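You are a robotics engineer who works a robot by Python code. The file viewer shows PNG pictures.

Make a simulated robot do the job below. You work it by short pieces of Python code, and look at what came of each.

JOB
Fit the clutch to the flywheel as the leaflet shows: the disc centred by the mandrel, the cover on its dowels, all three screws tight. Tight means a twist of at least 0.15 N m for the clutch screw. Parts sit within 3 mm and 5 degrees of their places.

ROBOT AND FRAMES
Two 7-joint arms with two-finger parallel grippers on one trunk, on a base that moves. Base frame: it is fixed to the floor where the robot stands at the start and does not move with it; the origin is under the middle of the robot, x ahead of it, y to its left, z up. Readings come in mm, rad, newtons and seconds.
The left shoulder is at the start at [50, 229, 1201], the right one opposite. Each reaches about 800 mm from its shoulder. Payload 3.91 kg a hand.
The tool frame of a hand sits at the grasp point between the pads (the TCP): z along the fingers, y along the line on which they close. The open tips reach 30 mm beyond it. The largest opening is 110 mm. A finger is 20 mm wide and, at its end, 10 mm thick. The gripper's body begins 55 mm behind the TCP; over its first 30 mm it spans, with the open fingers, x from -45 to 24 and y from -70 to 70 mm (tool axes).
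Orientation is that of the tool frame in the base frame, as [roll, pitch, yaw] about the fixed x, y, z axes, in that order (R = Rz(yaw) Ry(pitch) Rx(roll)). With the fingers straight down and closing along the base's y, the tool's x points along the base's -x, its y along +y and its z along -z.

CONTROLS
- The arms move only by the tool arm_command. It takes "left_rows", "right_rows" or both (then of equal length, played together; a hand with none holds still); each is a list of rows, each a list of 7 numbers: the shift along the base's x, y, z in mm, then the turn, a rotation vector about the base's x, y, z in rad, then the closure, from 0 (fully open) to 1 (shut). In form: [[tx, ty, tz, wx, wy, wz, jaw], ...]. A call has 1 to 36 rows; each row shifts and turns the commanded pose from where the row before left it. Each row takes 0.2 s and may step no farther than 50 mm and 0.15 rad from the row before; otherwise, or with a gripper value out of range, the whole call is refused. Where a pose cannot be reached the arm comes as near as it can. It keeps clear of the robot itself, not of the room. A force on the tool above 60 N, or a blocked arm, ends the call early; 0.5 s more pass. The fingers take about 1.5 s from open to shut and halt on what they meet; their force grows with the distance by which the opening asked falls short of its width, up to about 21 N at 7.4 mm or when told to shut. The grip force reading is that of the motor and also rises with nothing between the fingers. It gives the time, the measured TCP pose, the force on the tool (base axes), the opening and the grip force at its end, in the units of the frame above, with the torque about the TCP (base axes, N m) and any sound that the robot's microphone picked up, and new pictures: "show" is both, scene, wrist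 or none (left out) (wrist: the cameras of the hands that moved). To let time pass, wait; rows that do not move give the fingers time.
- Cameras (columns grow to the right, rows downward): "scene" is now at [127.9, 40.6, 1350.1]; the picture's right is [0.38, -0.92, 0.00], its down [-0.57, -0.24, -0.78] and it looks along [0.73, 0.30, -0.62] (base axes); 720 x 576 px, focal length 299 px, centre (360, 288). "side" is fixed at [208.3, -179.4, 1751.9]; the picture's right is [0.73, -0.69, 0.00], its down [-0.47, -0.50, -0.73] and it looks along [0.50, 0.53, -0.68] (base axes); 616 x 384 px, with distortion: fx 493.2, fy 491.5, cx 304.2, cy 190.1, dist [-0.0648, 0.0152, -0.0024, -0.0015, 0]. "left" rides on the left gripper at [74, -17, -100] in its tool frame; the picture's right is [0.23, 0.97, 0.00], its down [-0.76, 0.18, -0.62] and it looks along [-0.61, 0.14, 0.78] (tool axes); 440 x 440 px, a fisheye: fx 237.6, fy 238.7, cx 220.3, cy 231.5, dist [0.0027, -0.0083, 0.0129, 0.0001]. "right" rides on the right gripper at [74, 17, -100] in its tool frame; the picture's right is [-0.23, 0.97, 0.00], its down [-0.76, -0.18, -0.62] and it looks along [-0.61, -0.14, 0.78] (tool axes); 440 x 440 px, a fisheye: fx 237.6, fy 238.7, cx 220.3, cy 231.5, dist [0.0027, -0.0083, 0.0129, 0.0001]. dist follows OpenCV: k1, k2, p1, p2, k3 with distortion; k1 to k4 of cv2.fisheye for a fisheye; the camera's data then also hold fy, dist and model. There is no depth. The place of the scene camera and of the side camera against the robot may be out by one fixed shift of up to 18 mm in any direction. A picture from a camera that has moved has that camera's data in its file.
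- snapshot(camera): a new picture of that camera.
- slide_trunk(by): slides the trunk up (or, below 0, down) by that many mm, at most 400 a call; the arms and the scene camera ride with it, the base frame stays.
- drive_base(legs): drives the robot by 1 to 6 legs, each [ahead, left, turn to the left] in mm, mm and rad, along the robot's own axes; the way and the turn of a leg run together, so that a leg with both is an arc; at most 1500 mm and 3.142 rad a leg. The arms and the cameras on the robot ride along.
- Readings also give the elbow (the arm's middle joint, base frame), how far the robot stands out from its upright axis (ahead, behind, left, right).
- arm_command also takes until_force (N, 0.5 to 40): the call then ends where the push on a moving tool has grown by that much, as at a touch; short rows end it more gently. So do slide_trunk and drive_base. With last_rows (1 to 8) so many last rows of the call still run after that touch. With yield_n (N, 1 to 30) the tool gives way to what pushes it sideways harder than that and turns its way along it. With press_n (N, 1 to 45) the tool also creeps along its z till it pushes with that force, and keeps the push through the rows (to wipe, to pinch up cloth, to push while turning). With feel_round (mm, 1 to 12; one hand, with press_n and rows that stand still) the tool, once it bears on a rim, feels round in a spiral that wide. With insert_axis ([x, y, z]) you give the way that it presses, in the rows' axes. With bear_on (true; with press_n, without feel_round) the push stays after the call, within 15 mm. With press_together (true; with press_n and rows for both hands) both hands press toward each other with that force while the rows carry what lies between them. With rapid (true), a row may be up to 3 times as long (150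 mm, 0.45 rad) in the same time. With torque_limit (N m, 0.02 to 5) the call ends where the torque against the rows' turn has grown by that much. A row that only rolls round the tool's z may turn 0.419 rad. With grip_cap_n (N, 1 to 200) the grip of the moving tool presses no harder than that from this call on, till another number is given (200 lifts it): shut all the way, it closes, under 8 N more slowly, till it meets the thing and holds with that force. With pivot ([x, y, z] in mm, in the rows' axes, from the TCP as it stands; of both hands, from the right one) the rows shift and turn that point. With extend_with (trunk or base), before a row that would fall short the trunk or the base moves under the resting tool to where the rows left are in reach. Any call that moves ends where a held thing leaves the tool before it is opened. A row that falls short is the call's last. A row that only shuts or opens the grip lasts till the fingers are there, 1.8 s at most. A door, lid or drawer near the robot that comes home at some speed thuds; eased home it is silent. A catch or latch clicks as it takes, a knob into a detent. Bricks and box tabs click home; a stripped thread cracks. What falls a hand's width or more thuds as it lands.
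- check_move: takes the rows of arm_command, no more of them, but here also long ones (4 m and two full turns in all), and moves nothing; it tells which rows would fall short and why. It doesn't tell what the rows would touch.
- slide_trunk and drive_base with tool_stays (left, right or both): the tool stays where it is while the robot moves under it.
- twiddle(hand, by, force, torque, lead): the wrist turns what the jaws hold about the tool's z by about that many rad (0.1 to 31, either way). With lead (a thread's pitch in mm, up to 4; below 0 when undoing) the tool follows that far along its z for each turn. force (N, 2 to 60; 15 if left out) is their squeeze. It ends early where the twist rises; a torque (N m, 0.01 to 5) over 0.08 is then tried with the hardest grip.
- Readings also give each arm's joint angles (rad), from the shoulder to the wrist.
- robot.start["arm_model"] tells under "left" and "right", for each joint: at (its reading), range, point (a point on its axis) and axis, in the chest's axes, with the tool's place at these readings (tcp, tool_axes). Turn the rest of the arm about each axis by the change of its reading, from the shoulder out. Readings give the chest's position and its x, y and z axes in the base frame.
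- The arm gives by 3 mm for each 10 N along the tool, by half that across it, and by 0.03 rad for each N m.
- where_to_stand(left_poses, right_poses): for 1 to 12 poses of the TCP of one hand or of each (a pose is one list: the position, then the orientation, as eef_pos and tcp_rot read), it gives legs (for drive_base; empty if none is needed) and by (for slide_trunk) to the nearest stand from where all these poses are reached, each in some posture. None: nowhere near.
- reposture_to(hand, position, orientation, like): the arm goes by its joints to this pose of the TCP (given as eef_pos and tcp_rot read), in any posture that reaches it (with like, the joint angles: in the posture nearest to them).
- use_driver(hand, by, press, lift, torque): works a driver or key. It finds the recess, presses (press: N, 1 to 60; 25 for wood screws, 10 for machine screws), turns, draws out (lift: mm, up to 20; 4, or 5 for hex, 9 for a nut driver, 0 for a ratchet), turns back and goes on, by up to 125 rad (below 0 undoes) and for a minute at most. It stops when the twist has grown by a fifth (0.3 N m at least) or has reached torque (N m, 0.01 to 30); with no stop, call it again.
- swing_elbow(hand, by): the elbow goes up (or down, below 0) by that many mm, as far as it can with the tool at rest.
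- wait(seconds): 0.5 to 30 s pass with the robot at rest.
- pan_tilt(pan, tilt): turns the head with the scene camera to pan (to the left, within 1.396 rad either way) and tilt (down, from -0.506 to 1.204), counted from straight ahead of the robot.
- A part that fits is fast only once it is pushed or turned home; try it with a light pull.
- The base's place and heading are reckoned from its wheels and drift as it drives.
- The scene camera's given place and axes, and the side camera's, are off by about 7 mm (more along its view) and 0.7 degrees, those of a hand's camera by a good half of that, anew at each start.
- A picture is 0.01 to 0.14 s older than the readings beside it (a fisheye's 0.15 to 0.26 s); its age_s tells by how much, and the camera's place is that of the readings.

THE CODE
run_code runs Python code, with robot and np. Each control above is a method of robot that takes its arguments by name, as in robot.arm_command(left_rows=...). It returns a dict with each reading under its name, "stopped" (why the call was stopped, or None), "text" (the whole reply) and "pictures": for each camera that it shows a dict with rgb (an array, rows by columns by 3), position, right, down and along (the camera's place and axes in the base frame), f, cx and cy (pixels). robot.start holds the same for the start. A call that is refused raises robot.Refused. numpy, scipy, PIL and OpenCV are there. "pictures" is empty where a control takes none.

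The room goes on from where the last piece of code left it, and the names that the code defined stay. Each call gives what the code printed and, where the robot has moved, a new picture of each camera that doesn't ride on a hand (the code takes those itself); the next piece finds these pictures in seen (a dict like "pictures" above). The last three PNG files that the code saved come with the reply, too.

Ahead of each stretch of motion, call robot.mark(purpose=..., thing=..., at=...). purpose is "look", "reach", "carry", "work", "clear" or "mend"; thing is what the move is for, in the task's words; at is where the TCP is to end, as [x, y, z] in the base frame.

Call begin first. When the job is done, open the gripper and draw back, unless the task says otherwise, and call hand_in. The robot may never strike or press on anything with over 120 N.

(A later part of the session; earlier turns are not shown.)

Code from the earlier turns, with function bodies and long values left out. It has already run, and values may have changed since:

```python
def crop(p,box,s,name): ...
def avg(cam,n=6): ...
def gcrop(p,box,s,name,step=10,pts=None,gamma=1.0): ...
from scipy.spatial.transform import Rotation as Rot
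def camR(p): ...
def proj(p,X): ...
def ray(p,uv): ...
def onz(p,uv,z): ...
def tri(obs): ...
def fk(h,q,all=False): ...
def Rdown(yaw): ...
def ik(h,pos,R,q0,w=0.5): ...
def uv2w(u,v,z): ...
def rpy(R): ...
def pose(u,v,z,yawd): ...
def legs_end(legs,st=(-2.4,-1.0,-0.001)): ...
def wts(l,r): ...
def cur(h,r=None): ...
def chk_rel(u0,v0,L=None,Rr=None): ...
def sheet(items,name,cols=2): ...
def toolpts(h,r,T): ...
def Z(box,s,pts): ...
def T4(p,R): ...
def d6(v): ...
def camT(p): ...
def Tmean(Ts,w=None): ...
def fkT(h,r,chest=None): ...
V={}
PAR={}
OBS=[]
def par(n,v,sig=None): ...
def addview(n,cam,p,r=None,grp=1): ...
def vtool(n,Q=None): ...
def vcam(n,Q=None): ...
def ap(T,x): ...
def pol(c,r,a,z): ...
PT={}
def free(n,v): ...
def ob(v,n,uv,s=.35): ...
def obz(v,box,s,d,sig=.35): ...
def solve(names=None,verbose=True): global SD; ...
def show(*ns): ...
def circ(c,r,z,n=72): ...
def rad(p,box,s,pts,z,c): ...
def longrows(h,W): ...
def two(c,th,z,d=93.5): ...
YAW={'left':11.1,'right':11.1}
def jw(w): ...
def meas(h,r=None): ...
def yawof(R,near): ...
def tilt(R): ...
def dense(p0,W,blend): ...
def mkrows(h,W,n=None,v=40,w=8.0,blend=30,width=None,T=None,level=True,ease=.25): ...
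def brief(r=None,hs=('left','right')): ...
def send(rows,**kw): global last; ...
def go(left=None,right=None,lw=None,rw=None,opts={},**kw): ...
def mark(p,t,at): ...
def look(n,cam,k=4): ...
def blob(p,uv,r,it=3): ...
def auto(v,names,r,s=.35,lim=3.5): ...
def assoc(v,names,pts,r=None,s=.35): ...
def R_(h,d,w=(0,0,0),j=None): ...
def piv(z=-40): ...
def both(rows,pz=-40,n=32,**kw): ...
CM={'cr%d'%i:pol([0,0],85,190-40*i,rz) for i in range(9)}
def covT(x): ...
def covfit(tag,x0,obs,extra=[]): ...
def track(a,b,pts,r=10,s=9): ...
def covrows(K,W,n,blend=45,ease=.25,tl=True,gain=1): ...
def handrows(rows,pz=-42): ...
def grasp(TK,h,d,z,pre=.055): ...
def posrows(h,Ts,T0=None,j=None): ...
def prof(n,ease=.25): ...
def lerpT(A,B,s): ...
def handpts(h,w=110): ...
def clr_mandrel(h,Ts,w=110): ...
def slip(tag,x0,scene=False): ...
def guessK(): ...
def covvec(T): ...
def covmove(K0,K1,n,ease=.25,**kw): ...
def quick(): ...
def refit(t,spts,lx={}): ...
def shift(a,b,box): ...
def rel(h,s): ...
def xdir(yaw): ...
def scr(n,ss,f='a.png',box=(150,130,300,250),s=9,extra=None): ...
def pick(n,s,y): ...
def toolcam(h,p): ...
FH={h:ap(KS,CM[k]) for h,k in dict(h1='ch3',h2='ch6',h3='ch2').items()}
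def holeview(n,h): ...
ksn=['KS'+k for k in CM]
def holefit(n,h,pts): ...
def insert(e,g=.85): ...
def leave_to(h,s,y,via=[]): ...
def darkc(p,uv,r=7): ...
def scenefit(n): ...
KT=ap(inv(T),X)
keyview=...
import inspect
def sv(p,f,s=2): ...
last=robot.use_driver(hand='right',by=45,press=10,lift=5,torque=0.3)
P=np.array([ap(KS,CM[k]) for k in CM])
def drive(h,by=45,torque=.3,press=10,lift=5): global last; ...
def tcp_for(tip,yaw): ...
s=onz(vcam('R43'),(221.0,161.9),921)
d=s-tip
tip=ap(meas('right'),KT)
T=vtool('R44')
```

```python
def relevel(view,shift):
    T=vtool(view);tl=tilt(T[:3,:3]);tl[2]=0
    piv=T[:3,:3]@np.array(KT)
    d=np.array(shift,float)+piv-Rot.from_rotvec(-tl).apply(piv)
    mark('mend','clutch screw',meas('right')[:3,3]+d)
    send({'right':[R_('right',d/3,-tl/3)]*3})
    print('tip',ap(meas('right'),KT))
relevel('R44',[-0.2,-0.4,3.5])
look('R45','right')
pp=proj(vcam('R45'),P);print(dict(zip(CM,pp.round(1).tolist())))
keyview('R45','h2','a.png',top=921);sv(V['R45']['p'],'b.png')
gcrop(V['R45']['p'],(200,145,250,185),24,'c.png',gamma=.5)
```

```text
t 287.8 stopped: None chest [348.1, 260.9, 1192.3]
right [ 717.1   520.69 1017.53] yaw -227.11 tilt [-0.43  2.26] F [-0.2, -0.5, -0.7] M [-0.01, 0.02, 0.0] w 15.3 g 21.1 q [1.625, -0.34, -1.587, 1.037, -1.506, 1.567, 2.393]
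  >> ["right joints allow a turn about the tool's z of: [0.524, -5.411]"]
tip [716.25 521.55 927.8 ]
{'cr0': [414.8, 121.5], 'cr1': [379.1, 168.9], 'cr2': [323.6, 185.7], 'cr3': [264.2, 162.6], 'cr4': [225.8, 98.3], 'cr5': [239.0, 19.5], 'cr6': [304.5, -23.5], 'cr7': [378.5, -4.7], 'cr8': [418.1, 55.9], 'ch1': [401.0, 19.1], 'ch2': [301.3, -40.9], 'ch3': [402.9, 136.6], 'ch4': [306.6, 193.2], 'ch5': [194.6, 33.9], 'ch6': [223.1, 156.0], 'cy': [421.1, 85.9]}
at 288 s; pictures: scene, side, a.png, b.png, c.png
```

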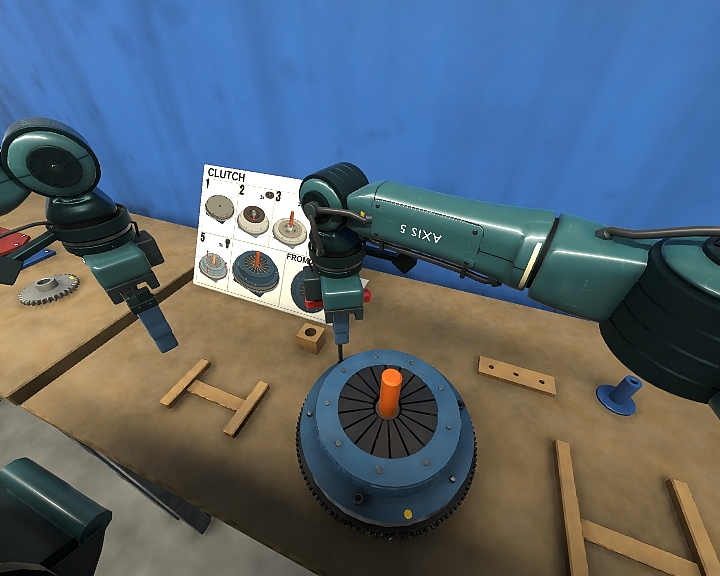

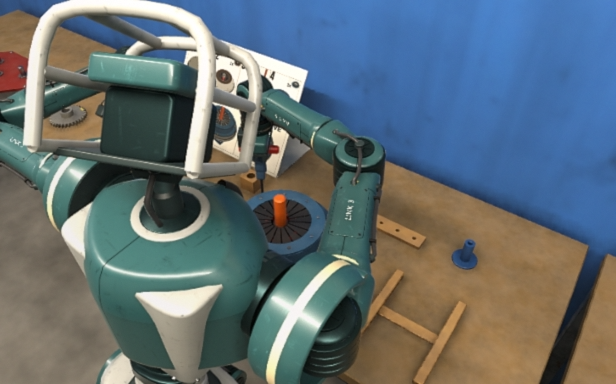

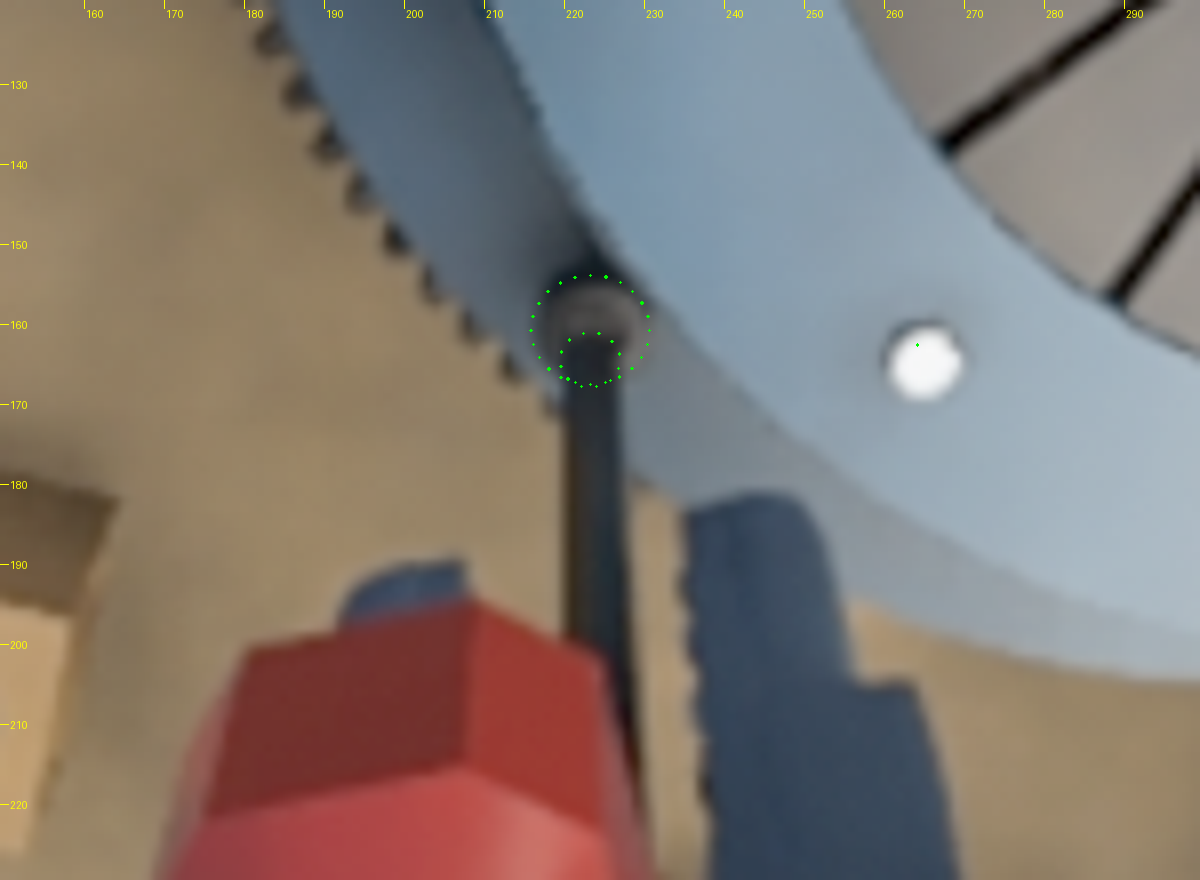

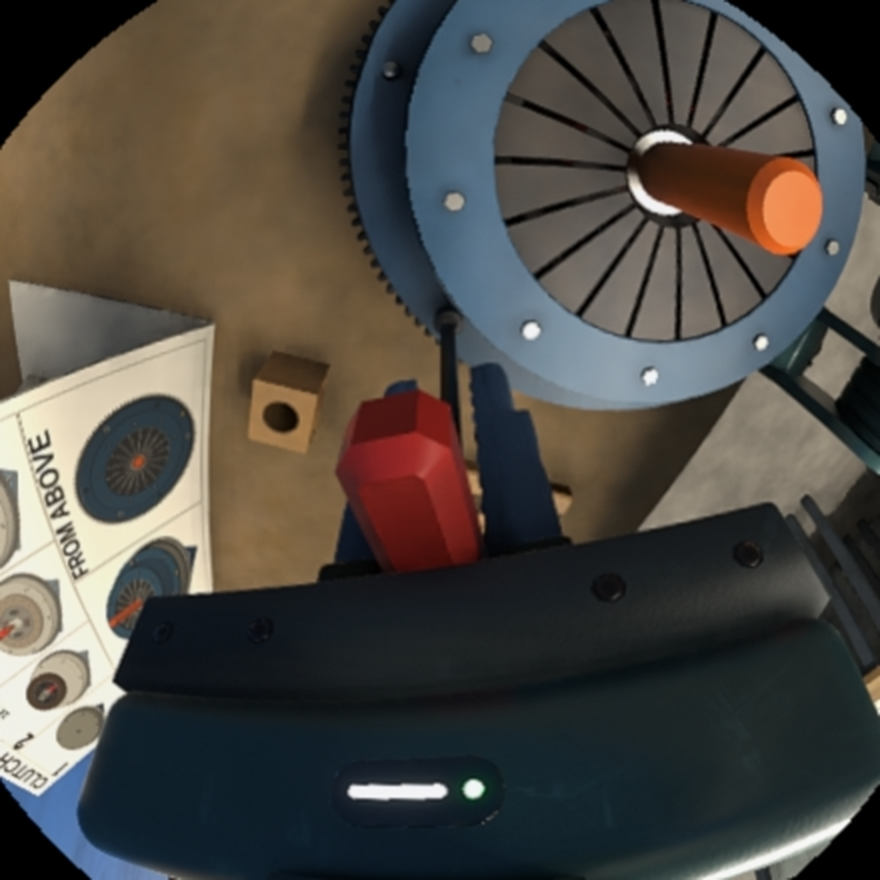

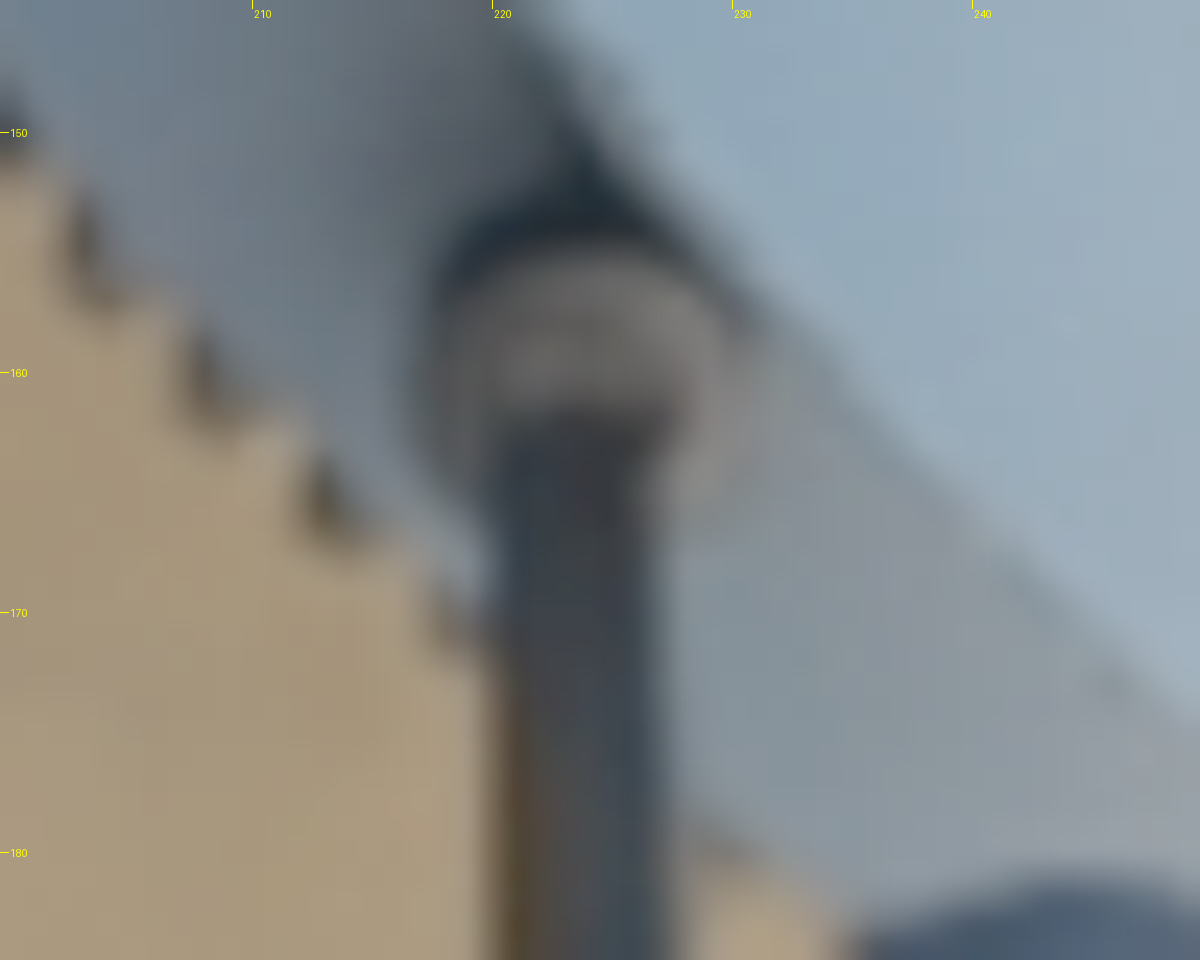

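```python
assoc('R45',ksn[:9],[(416.3,123.5),(380.7,171.0),(325.2,188.0),(265.1,164.8),(227.0,100.6),(240.6,21.7),(420.0,58.4)])
solve(['v_R45'],False)
T=vtool('R45');tip=ap(T,KT);print(PAR['v_R45'],T[:3,3],tilt(T[:3,:3])*1000,tip)
s=onz(vcam('R45'),(224.0,161.4),920.5);print(s,s-tip)
if np.linalg.norm((s-tip)[:2])<1.3:
    drive('h2')
    look('R46','right');keyview('R46','h2','a.png',top=918)
```

```text
[ 1.64 -0.55  1.25  1.1   0.31  0.11] [ 718.66  519.99 1016.48] [ 0.88  0.6  -0.  ] [717.96 520.96 926.75]
[717.53 520.27 920.5 ] [-0.43 -0.7  -6.25]
t 338.3 stopped: None chest [348.2, 260.7, 1192.3]
right [ 716.52  520.42 1012.89] yaw -233.37 tilt [-13.53 -14.59] F [-0.3, -0.1, -0.6] M [0.0, -0.01, 0.04] w 15.3 g 20.8 q [1.665, -0.354, -1.655, 1.031, -1.449, 1.531, 2.505]
  >> ['turned: 2.112']
tip [717.28 520.17 923.15] hole [716.56 521.11 909.  ] elbow [690.7, 222.2, 1218.2]
at 338 s; pictures: scene, side, a.png
```

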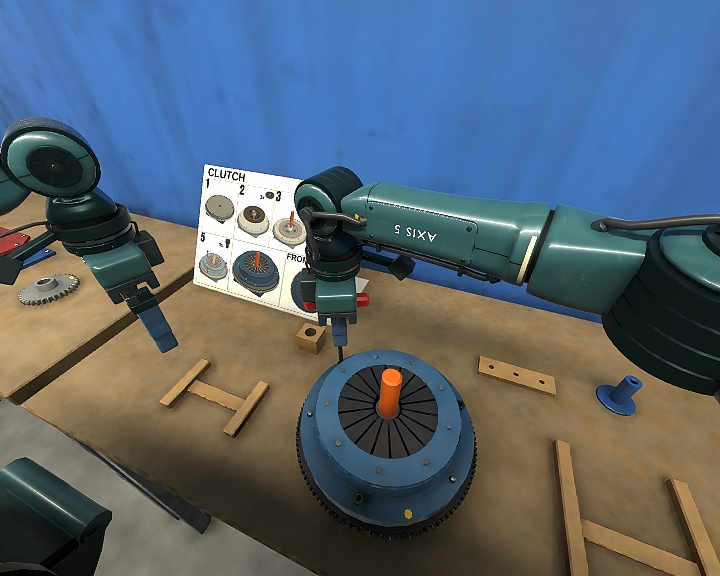

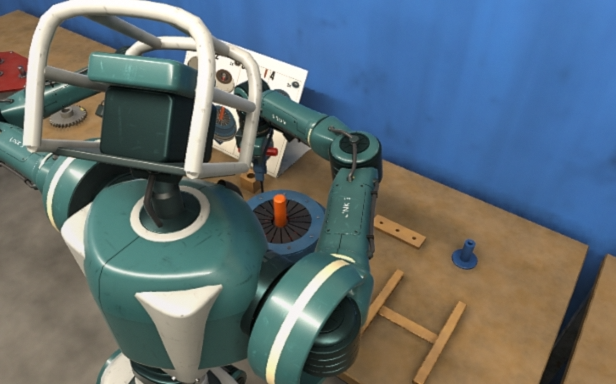

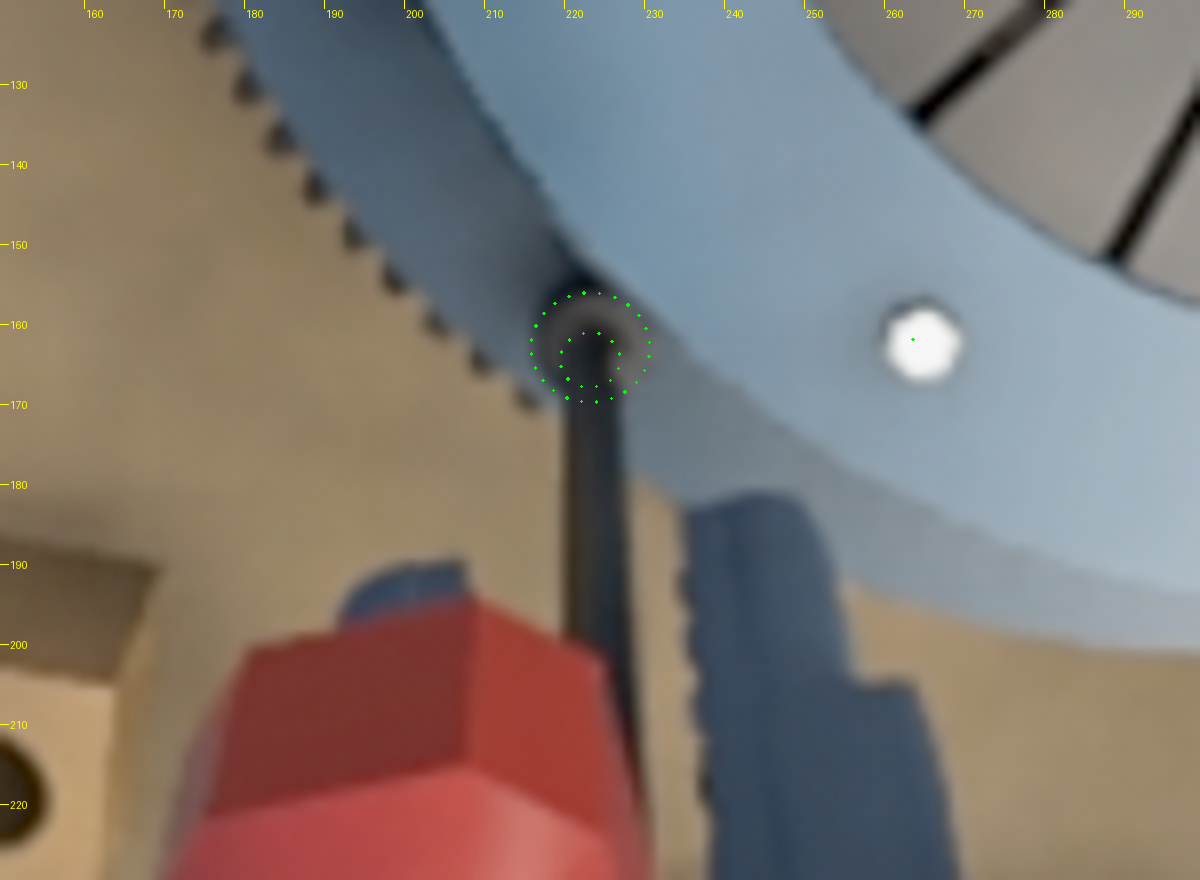

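```python
def relevel(shift,purpose='work'):
    T=meas('right');tl=tilt(T[:3,:3]);tl[2]=0
    piv=T[:3,:3]@np.array(KT)
    d=np.array(shift,float)+piv-Rot.from_rotvec(-tl).apply(piv)
    mark(purpose,'clutch screw',T[:3,3]+d)
    send({'right':[R_('right',d/3,-tl/3)]*3})
    print('tip',ap(meas('right'),KT))
relevel([0,0,2.5])
drive('h2')
look('R47','right');keyview('R47','h2','a.png',top=918)
```

```text
t 339.1 stopped: None chest [348.2, 260.8, 1192.3]
right [ 717.06  521.21 1014.79] yaw -233.35 tilt [-4.03  4.48] F [-0.1, -0.7, -1.4] M [0.0, 0.02, 0.0] w 15.3 g 21.4 q [1.662, -0.346, -1.644, 1.031, -1.438, 1.529, 2.496]
  >> ["right joints allow a turn about the tool's z of: [0.524, -5.411]"]
tip [716.1  521.81 925.05]
t 389.3 stopped: the twist has grown chest [348.0, 260.7, 1192.1]
right [ 716.64  520.83 1004.87] yaw -196.48 tilt [  2.2  -11.33] F [0.0, -0.5, -0.1] M [-0.03, 0.0, 0.01] w 15.3 g 21.2 q [1.669, -0.344, -1.691, 1.051, -1.426, 1.484, 1.864]
  >> ['turned: 8.273', 'stopped: the twist has grown']
tip [716.64 521.47 915.13] hole [716.56 521.11 909.  ] elbow [694.5, 221.9, 1219.3]
at 389 s; pictures: scene, side, a.png
```

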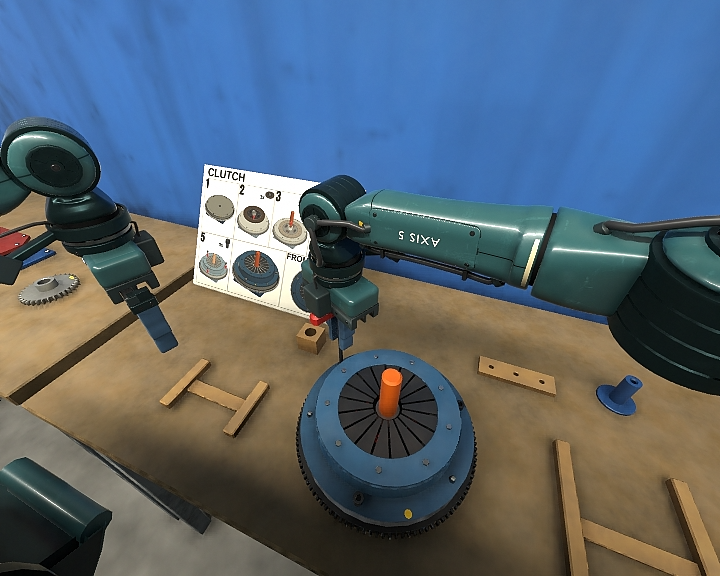

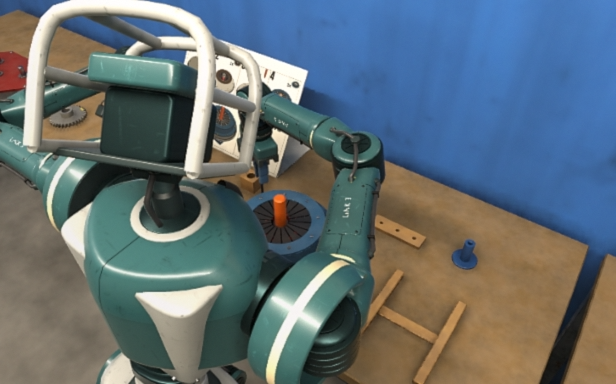

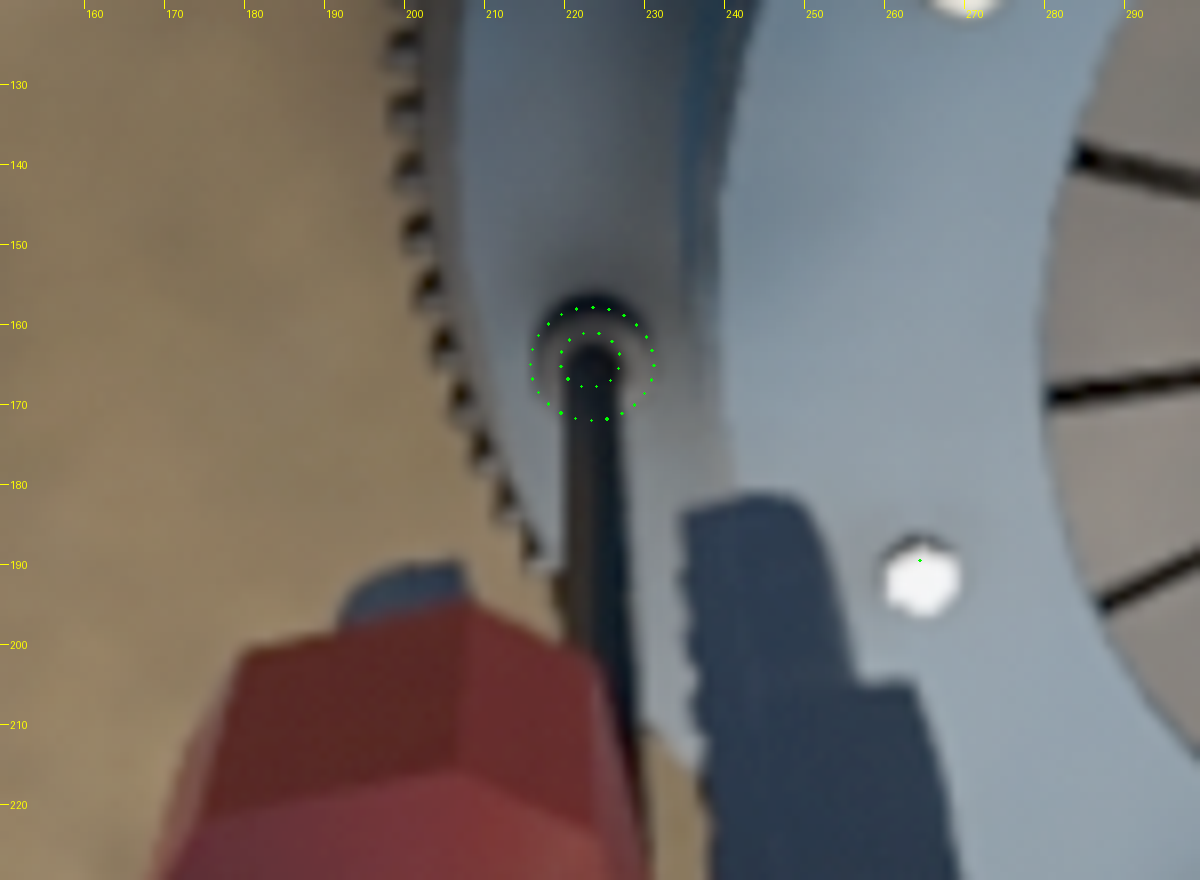

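```python
pp=proj(vcam('R47'),P);print(dict(zip(CM,pp.round(1).tolist())))
gcrop(V['R47']['p'],(220,40,440,280),5,'a.png',pts=pp,gamma=.8)
gcrop(V['R47']['p'],(200,145,250,185),16,'b.png',gamma=.5)
gcrop(V['R42']['p'],(200,145,250,185),16,'c.png',gamma=.5)
```

```text
{'cr0': [398.7, 217.9], 'cr1': [351.1, 241.4], 'cr2': [300.5, 234.2], 'cr3': [264.5, 189.6], 'cr4': [269.6, 114.3], 'cr5': [326.9, 56.7], 'cr6': [396.2, 61.2], 'cr7': [433.3, 111.3], 'cr8': [430.4, 171.0], 'ch1': [430.8, 134.4], 'ch2': [394.8, 42.7], 'ch3': [378.2, 222.6], 'ch4': [275.6, 231.2], 'ch5': [272.4, 38.4], 'ch6': [223.5, 161.2], 'cy': [414.1, 191.1]}
at 389 s; pictures: a.png, b.png, c.png
```

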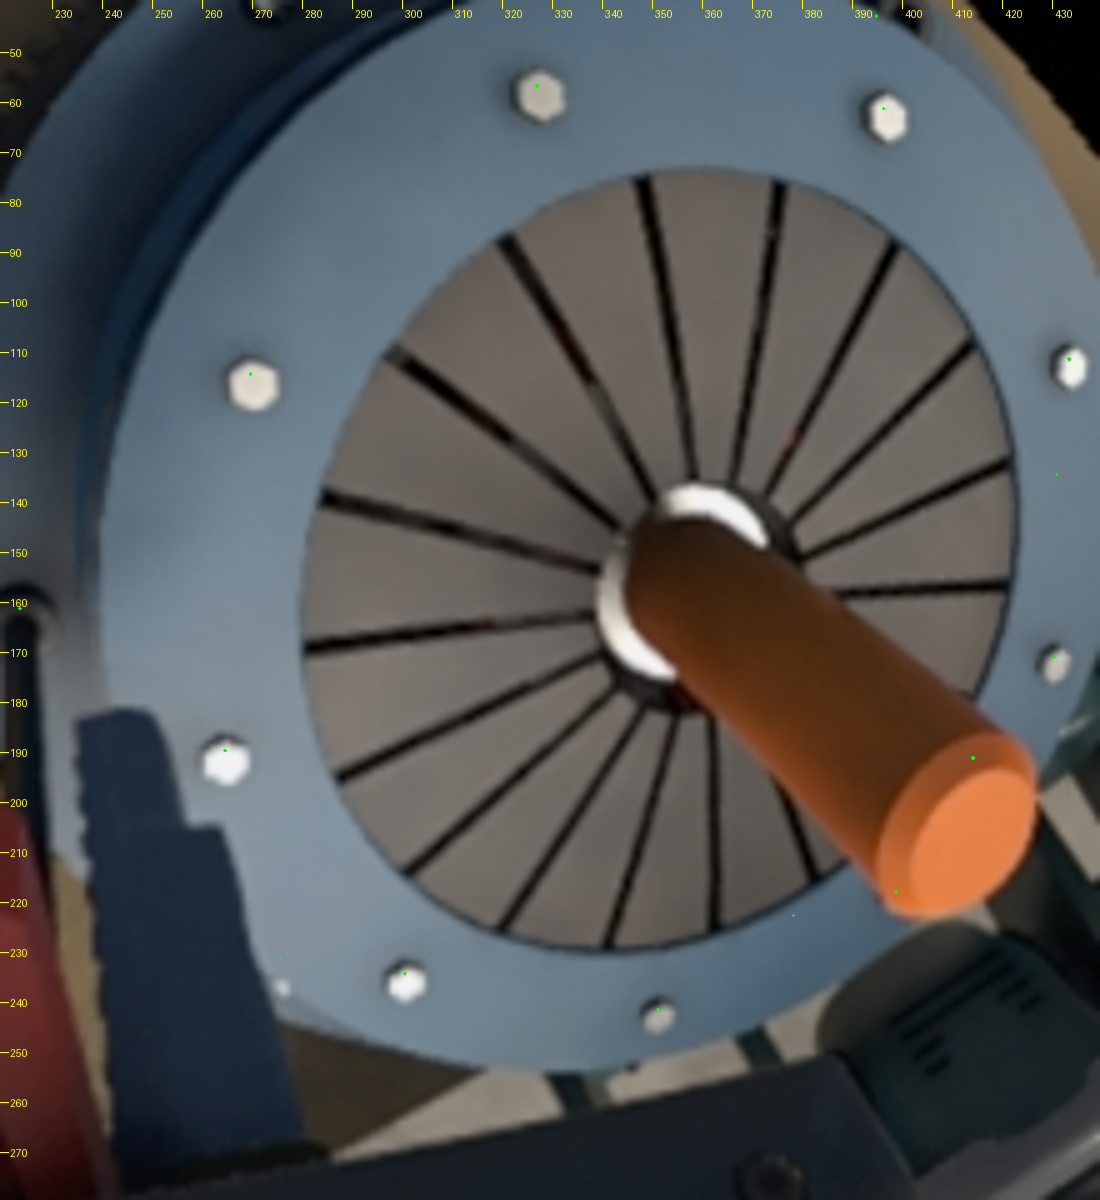

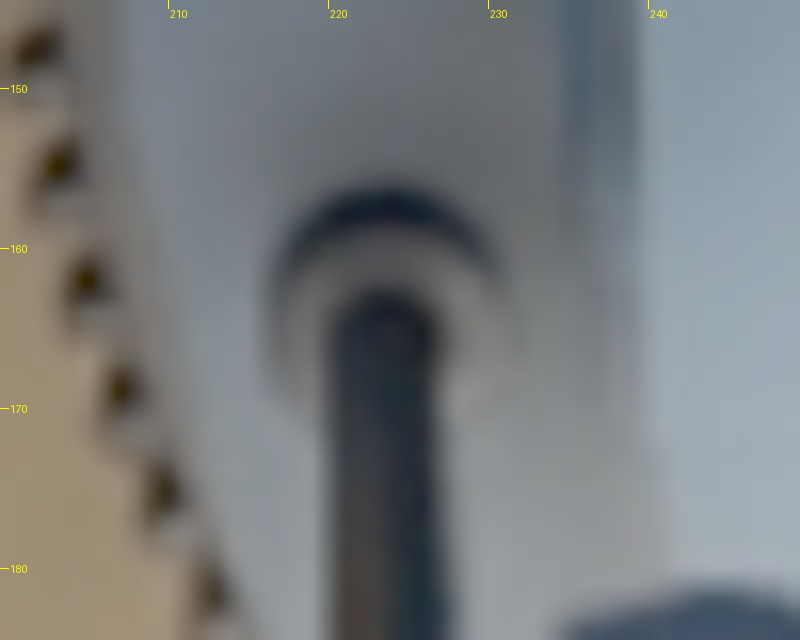

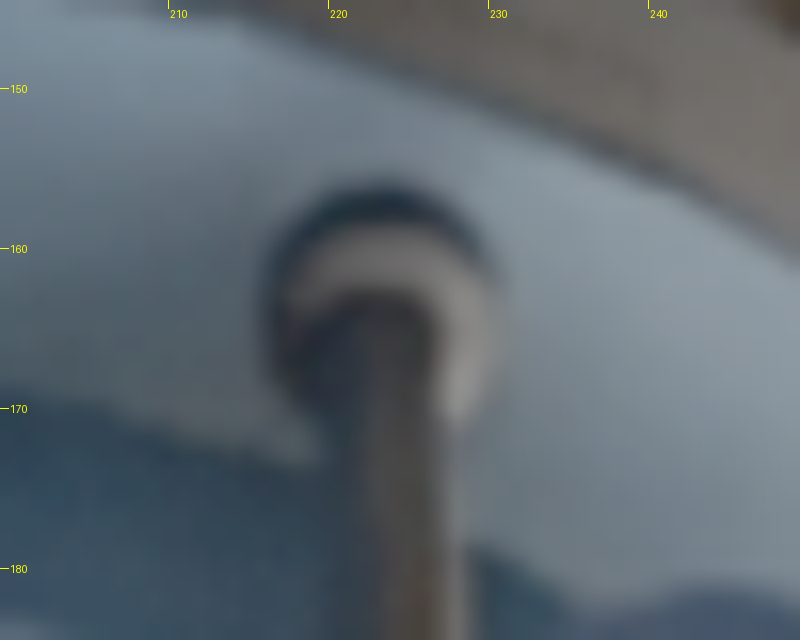

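```python
assoc('R47',ksn[:9],[(351.2,242.8),(300.9,236.2),(264.8,191.9),(270.2,116.6),(327.7,58.7),(397.1,63.0),(433.9,113.0),(430.7,172.6)])
solve(['v_R47'],False);T=vtool('R47');print(PAR['v_R47'],ap(T,KT))
T=meas('right');ya=yawof(T[:3,:3],YAW['right'])
mark('work','clutch screw',T[:3,3])
send({'right':[R_('right',[0,0,0],[0,0,-.018])]*28},torque_limit=0.2,pivot=[float(x) for x in T[:3,:3]@np.array(KT)])
YAW['right']=yawof(meas('right')[:3,:3],ya);print('turned deg',ya-YAW['right'])
look('R48','right');keyview('R48','h2','a.png',top=917)
```

```text
[1.36 0.   0.91 0.03 0.1  0.2 ] [717.5  521.18 914.44]
t 391.1 stopped: stopped in row 8 (right hand): the torque grew by the amount asked; the commanded pose is now the measured one chest [348.2, 260.8, 1192.3]
right [ 717.11  520.9  1004.74] yaw -201.86 tilt [ 1.16 -6.51] F [1.2, 0.5, -0.1] M [0.0, 0.03, 0.11] w 15.3 g 21.6 q [1.669, -0.344, -1.693, 1.047, -1.421, 1.482, 1.955]
  >> ["right joints allow a turn about the tool's z of: [1.047, -4.887]", 'stopped in row 8 (right hand): the torque grew by the amount asked; the commanded pose is now the measured one']
turned deg 5.372309108341511
at 391 s; pictures: scene, side, a.png
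```

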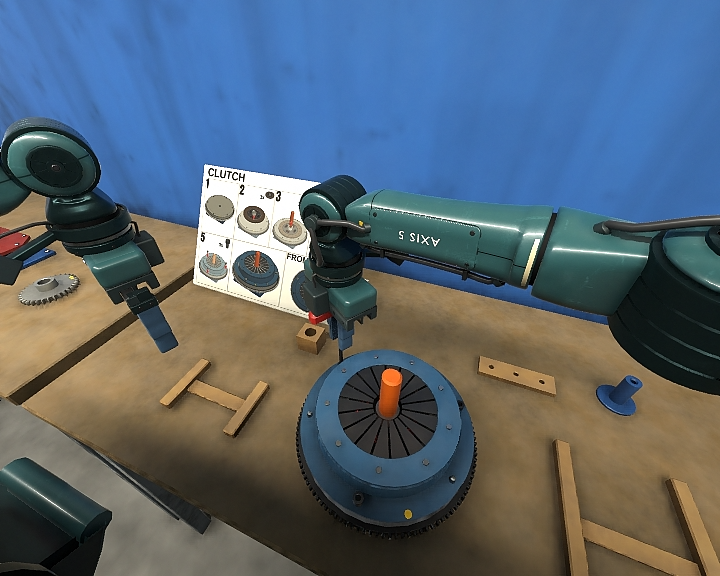

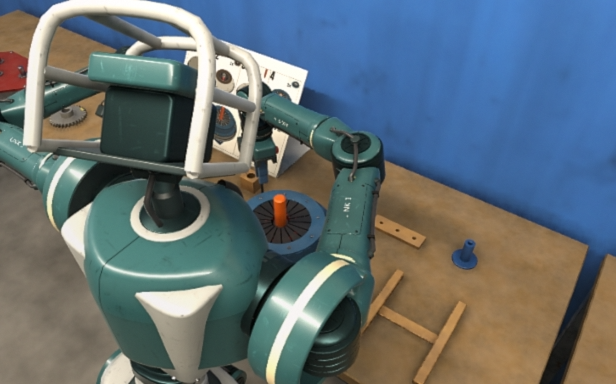

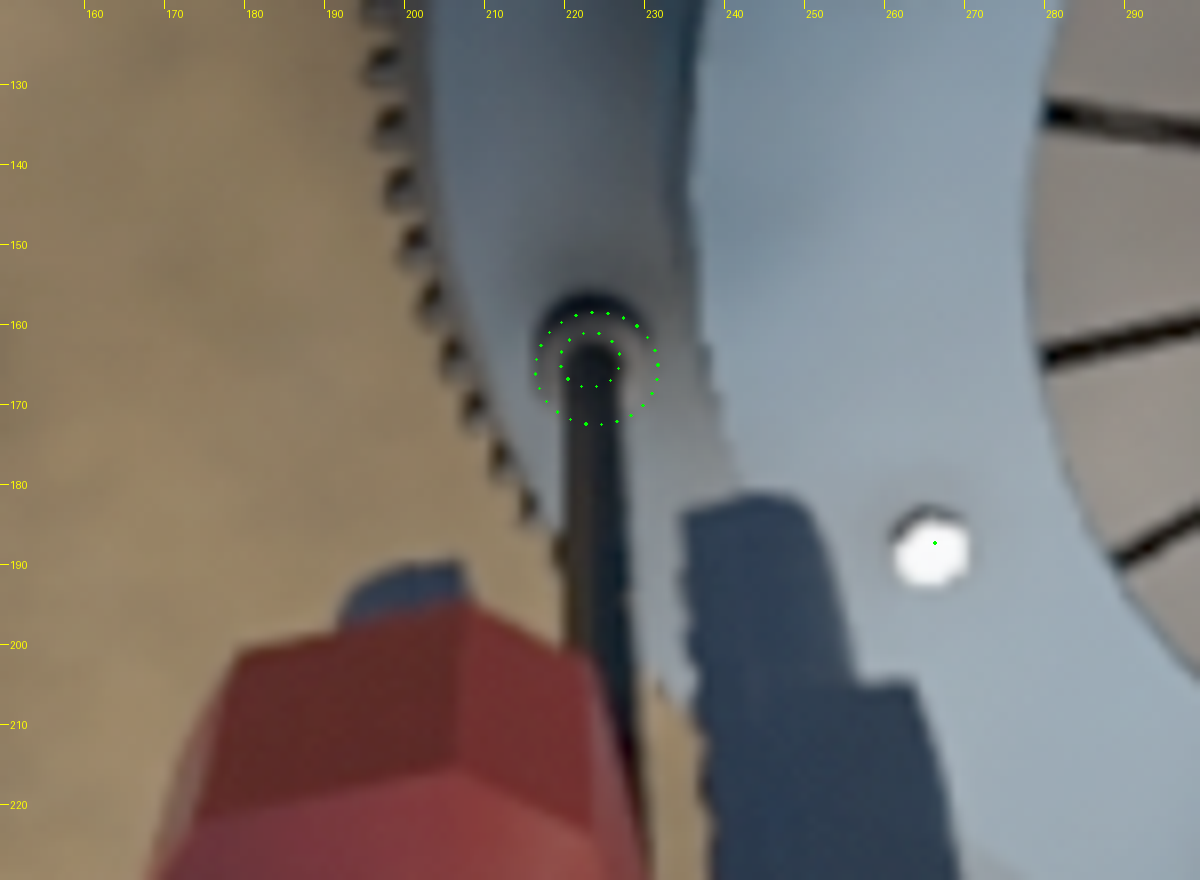

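```python
T=meas('right');p=T[:3,3];y0=YAW['right']
y1=-150
t1=tcp_for([*FH['h1'][:2],927.5],y1);print(t1)
d=t1-p
base=[[0,0,45,0,0,0,1],[d[0],d[1],0,0,0,np.radians(y1-y0),1],[0,0,d[2]-45,0,0,0,1]]
F=lambda rs:[[float(x) for x in r] for r in rs]
print(robot.check_move(right_rows=F(base))['text'])
for sgn in (1,-1):
    r=robot.check_move(right_rows=F(base+[[0,0,0,0,0,sgn*np.radians(10),1]]*30))
    print(sgn,r['text'])
print({k:v for k,v in r.items() if k!='text'})
```

```text
[ 570.92  391.94 1017.23]
every row is in reach
1 right hand would fall short: row 31, 32, 33 (row 31: joint 7 at its end (1 is at the shoulder); short by 0.0 mm and 0.175 rad; another posture of the arm reaches the last pose; with extend_with the robot looks for a place from which the rows are in reach)
-1 right hand would fall short: row 15, 16, 17, 18, 19, 20, 21, 22, 23, 24, 25, 26, 27, 28, 29, 30, 31, 32 (row 15: the arm would meet the robot's body; short by 0.0 mm and 0.105 rad; another posture of the arm reaches the last pose; with extend_with the robot looks for a place from which the rows are in reach)
{'stopped': None, 'right hand would fall short': "row 15, 16, 17, 18, 19, 20, 21, 22, 23, 24, 25, 26, 27, 28, 29, 30, 31, 32 (row 15: the arm would meet the robot's body; short by 0.0 mm and 0.105 rad; another posture of the arm reaches the last pose; with extend_with the robot looks for a place from which the rows are in reach)", 'pictures': {}}
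at 391 s; pictures: scene, side
```

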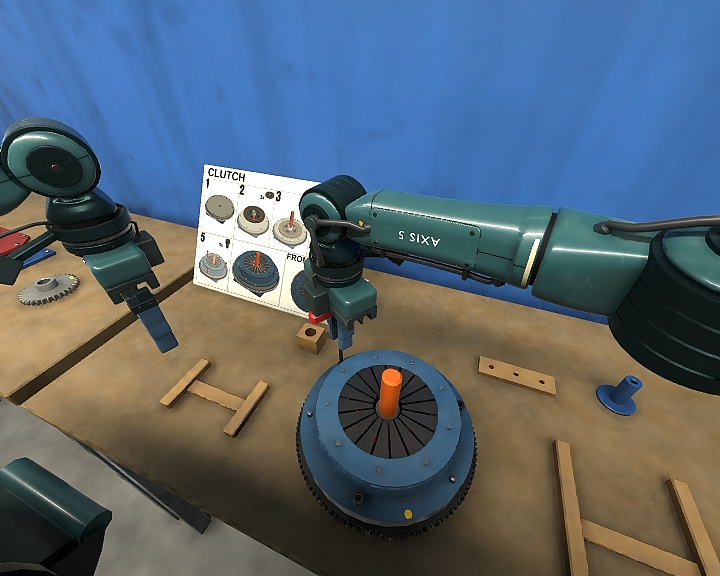

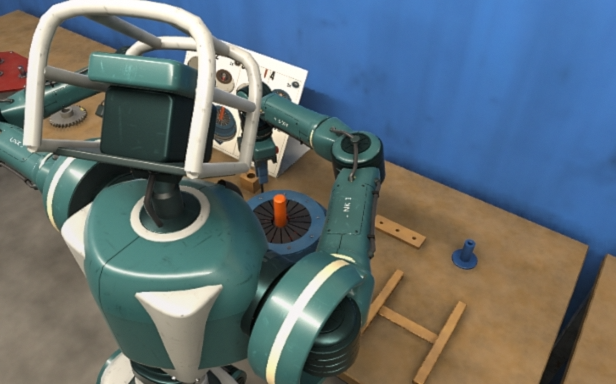

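```python
c=np.array(last['chest position']);u=(c-t1)[:2];u/=np.linalg.norm(u)
for dz,dr in ((0,0),(-12,0),(10,0),(30,0),(0,5),(0,10),(0,20),(0,30),(-60,10),(-60,20),(-60,30)):
    b=[[0,0,45,0,0,0,1],[d[0]+u[0]*dr,d[1]+u[1]*dr,0,0,0,np.radians(y1-y0),1],[0,0,d[2]-45+dz,0,0,0,1]]
    r=robot.check_move(right_rows=F(b+[[0,0,0,0,0,np.radians(10),1]]*25))
    print(dz,dr,r['text'][:230])
```

```text
0 0 every row is in reach
-12 0 every row is in reach
10 0 every row is in reach
30 0 every row is in reach
0 5 right hand would fall short: row 19, 20, 21, 22, 23, 24, 25, 26, 27, 28 (row 19: the arm would meet the robot's body; short by 0.0 mm and 0.07 rad; another posture of the arm reaches the last pose; with extend_with the robot looks
0 10 right hand would fall short: row 18, 19, 20, 21, 22, 23, 24, 25, 26, 27, 28 (row 18: the arm would meet the robot's body; short by 0.0 mm and 0.052 rad; another posture of the arm reaches the last pose; with extend_with the robot 
0 20 right hand would fall short: row 18, 19, 20, 21, 22, 23, 24, 25, 26, 27, 28 (row 18: the arm would meet the robot's body; short by 0.0 mm and 0.209 rad; another posture of the arm reaches the last pose; with extend_with the robot 
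0 30 right hand would fall short: row 17, 18, 19, 20, 21, 22, 23, 24, 25, 26, 27, 28 (row 17: the arm would meet the robot's body; short by 0.0 mm and 0.157 rad; another posture of the arm reaches the last pose; with extend_with the ro
-60 10 every row is in reach
-60 20 right hand would fall short: row 19, 20, 21, 22, 23, 24, 25, 26, 27, 28 (row 19: the arm would meet the robot's body; short by 0.0 mm and 0.175 rad; another posture of the arm reaches the last pose; with extend_with the robot look
-60 30 right hand would fall short: row 18, 19, 20, 21, 22, 23, 24, 25, 26, 27, 28 (row 18: the arm would meet the robot's body; short by 0.0 mm and 0.157 rad; another posture of the arm reaches the last pose; with extend_with the robot
at 391 s; pictures: scene, side
```

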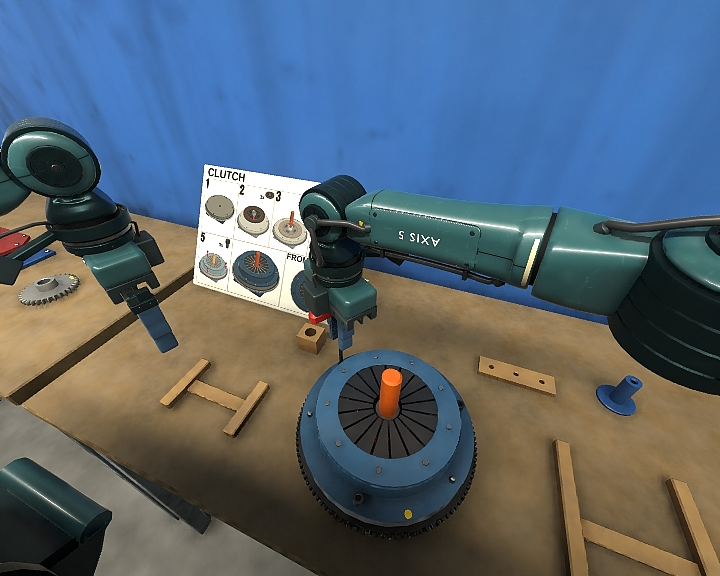

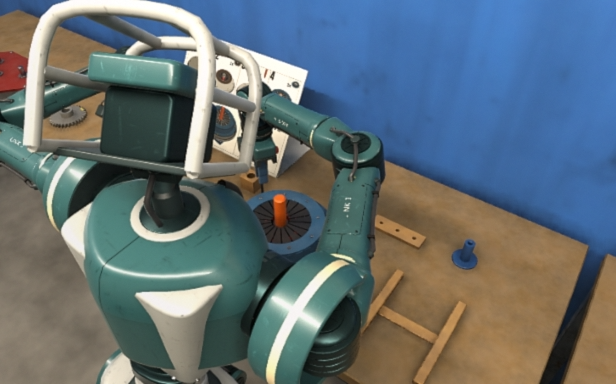

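```python
mark('carry','hex key',t1)
send({'right':[R_('right',[0,0,0],[0,0,.04]),R_('right',[0,0,1],[0,0,.025])]+[R_('right',[0,0,z]) for z in (4,9,13,13,7)]})
last=robot.drive_base(legs=[[-60,0,0]]);brief();print(last['robot x, y, heading'])
look('R49','right');pp=proj(vcam('R49'),P);print(dict(zip(CM,pp.round(1).tolist())))
gcrop(V['R49']['p'],(180,20,440,260),5,'a.png',pts=np.vstack([pp,proj(vcam('R49'),ap(vtool('R49'),circ(KT,3.2,KT[2],12)))]),gamma=.8)
```

```text
t 392.8 stopped: None chest [348.2, 260.8, 1192.3]
right [ 717.06  519.94 1050.97] yaw -198.33 tilt [ 0.28 -6.56] F [0.3, 0.2, -0.9] M [0.01, -0.03, 0.01] w 15.3 g 20.8 q [1.747, -0.34, -1.627, 1.035, -1.375, 1.557, 1.883]
  >> ["right joints allow a turn about the tool's z of: [1.047, -4.887]"]
t 394.1 stopped: None chest [291.2, 249.5, 1190.8]
left [ 502.46  717.34 1059.01] yaw -10.27 tilt [-0.65  3.6 ] F [-0.3, 0.6, 0.9] M [0.0, 0.0, 0.04] w 110.0 g 0.1 q [1.653, 1.703, -1.436, 2.182, 1.689, -1.758, 0.117]
right [ 659.07  508.41 1050.73] yaw -198.47 tilt [ 1.67 -7.43] F [-0.5, 0.4, -0.7] M [-0.02, -0.05, 0.02] w 15.3 g 20.8 q [1.747, -0.34, -1.627, 1.035, -1.375, 1.555, 1.885]
[294.3, 249.1, 0.19]
{'cr0': [360.7, 150.9], 'cr1': [312.4, 175.5], 'cr2': [256.2, 166.0], 'cr3': [213.2, 120.8], 'cr4': [208.8, 54.5], 'cr5': [253.6, 2.8], 'cr6': [322.6, -1.2], 'cr7': [373.7, 41.3], 'cr8': [385.2, 101.0], 'ch1': [386.7, 73.8], 'ch2': [331.3, -9.0], 'ch3': [346.6, 165.9], 'ch4': [239.2, 174.1], 'ch5': [215.0, 1.0], 'ch6': [182.2, 107.3], 'cy': [380.3, 132.6]}
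at 394 s; pictures: scene, side, a.png
```

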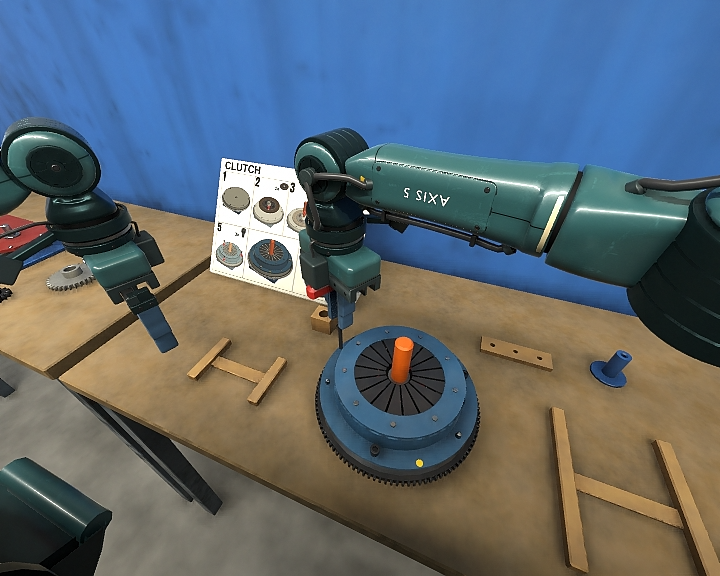

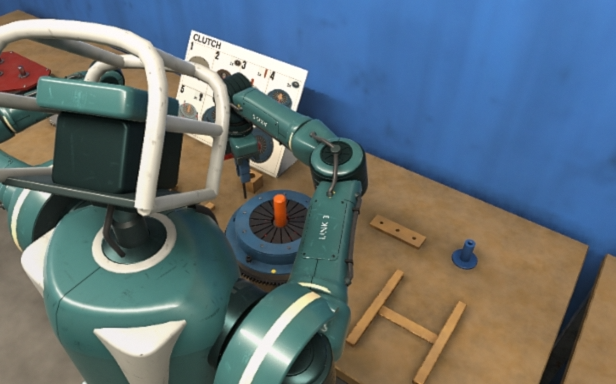

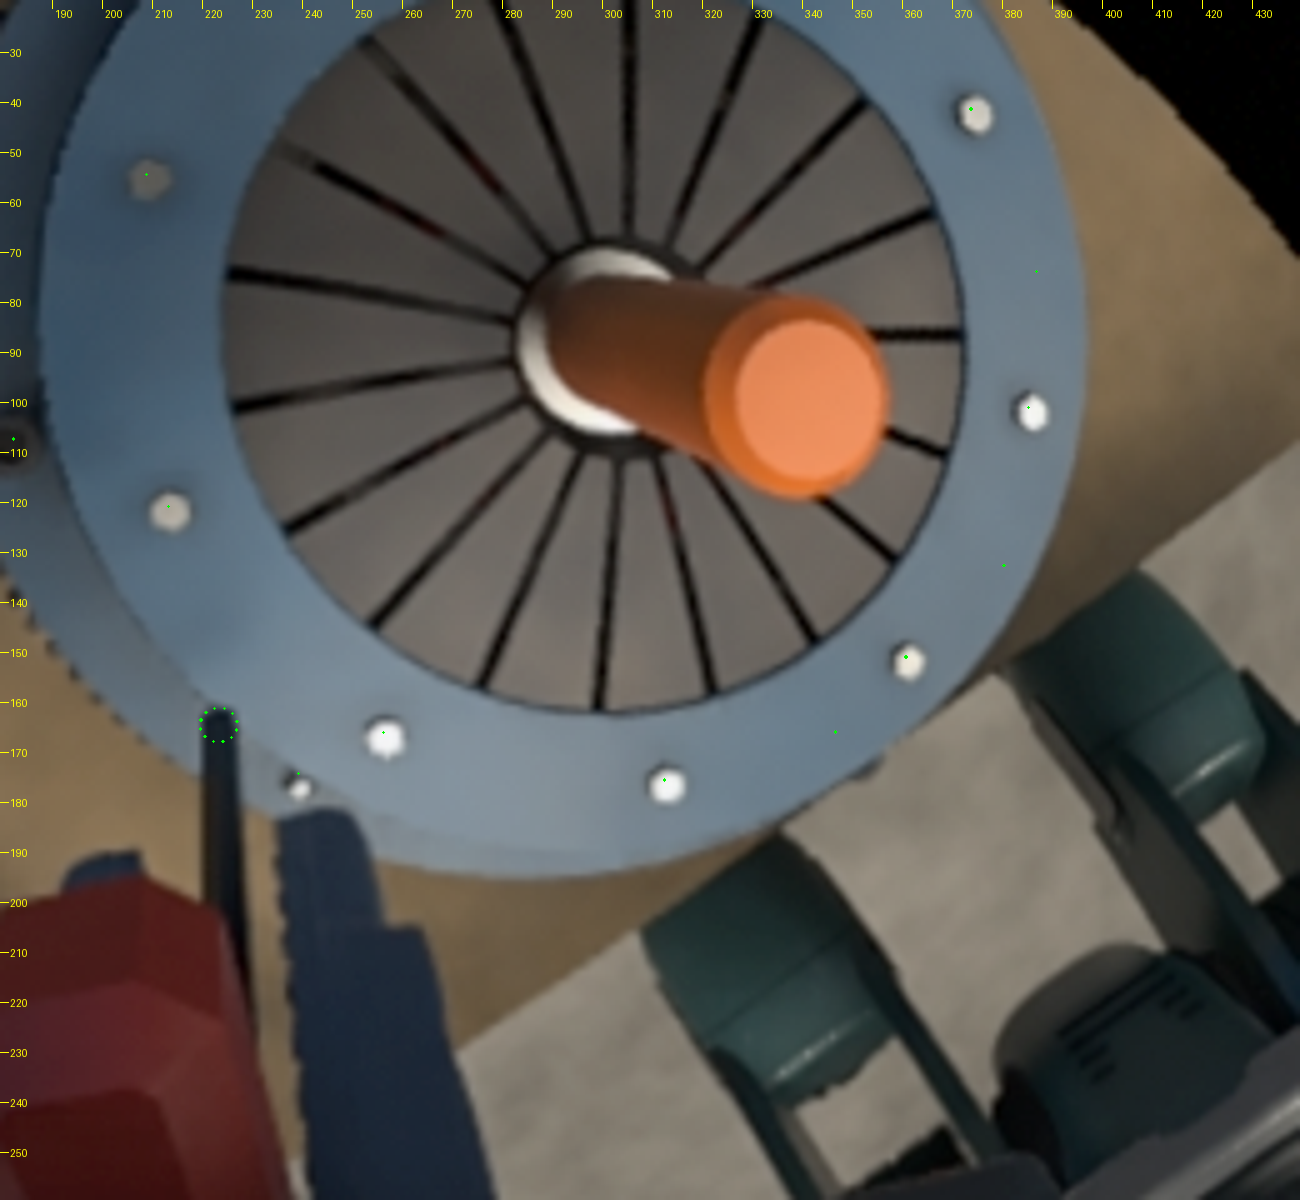

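```python
assoc('R49',ksn[:9],[(361.4,152.0),(312.8,176.7),(256.7,167.2),(213.6,122.0),(209.5,55.5),(374.6,42.5),(386.0,102.0)])
solve(['v_R49'],False);off=ap(vtool('R49'),KT)-ap(meas('right'),KT);print(PAR['v_R49'],off)
T=meas('right');p=T[:3,3];y0=YAW['right']=yawof(T[:3,:3],-198);y1=15
t1=tcp_for([*FH['h1'][:2],927.5],y1)
W1=[[t1[0],t1[1],1051,y1-8],[*t1,y1]]
rows=mkrows('right',W1,v=14,w=14,blend=15)
print(len(rows));print(np.round(np.cumsum(np.array(rows)[:,:6],0)+np.r_[p,0,0,0],2)[-9:])
ck=robot.check_move(right_rows=rows)['text'];print(ck)
for a in (1.5,-4.0): print(a,robot.check_move(right_rows=rows+[[0,0,0,0,0,a,1.]])['text'])
```

```text
[ 0.94 -0.25  0.66  0.41  0.25 -0.19] [ 1.34 -0.26 -0.45]
23
[[ 587.38  415.45 1050.94   -0.01    0.      2.85]
 [ 581.47  407.79 1050.96   -0.01    0.      3.08]
 [ 575.6   400.17 1050.66   -0.02    0.      3.32]
 [ 570.44  393.48 1045.94   -0.02    0.      3.54]
 [ 568.8   391.35 1035.95   -0.02    0.      3.65]
 [ 568.8   391.35 1027.76   -0.02    0.      3.68]
 [ 568.8   391.35 1021.91   -0.02    0.      3.71]
 [ 568.8   391.35 1018.4    -0.02    0.      3.72]
 [ 568.8   391.35 1017.23   -0.02    0.      3.73]]
every row is in reach
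1.5 every row is in reach
-4.0 every row is in reach
at 394 s; pictures: scene, side
```

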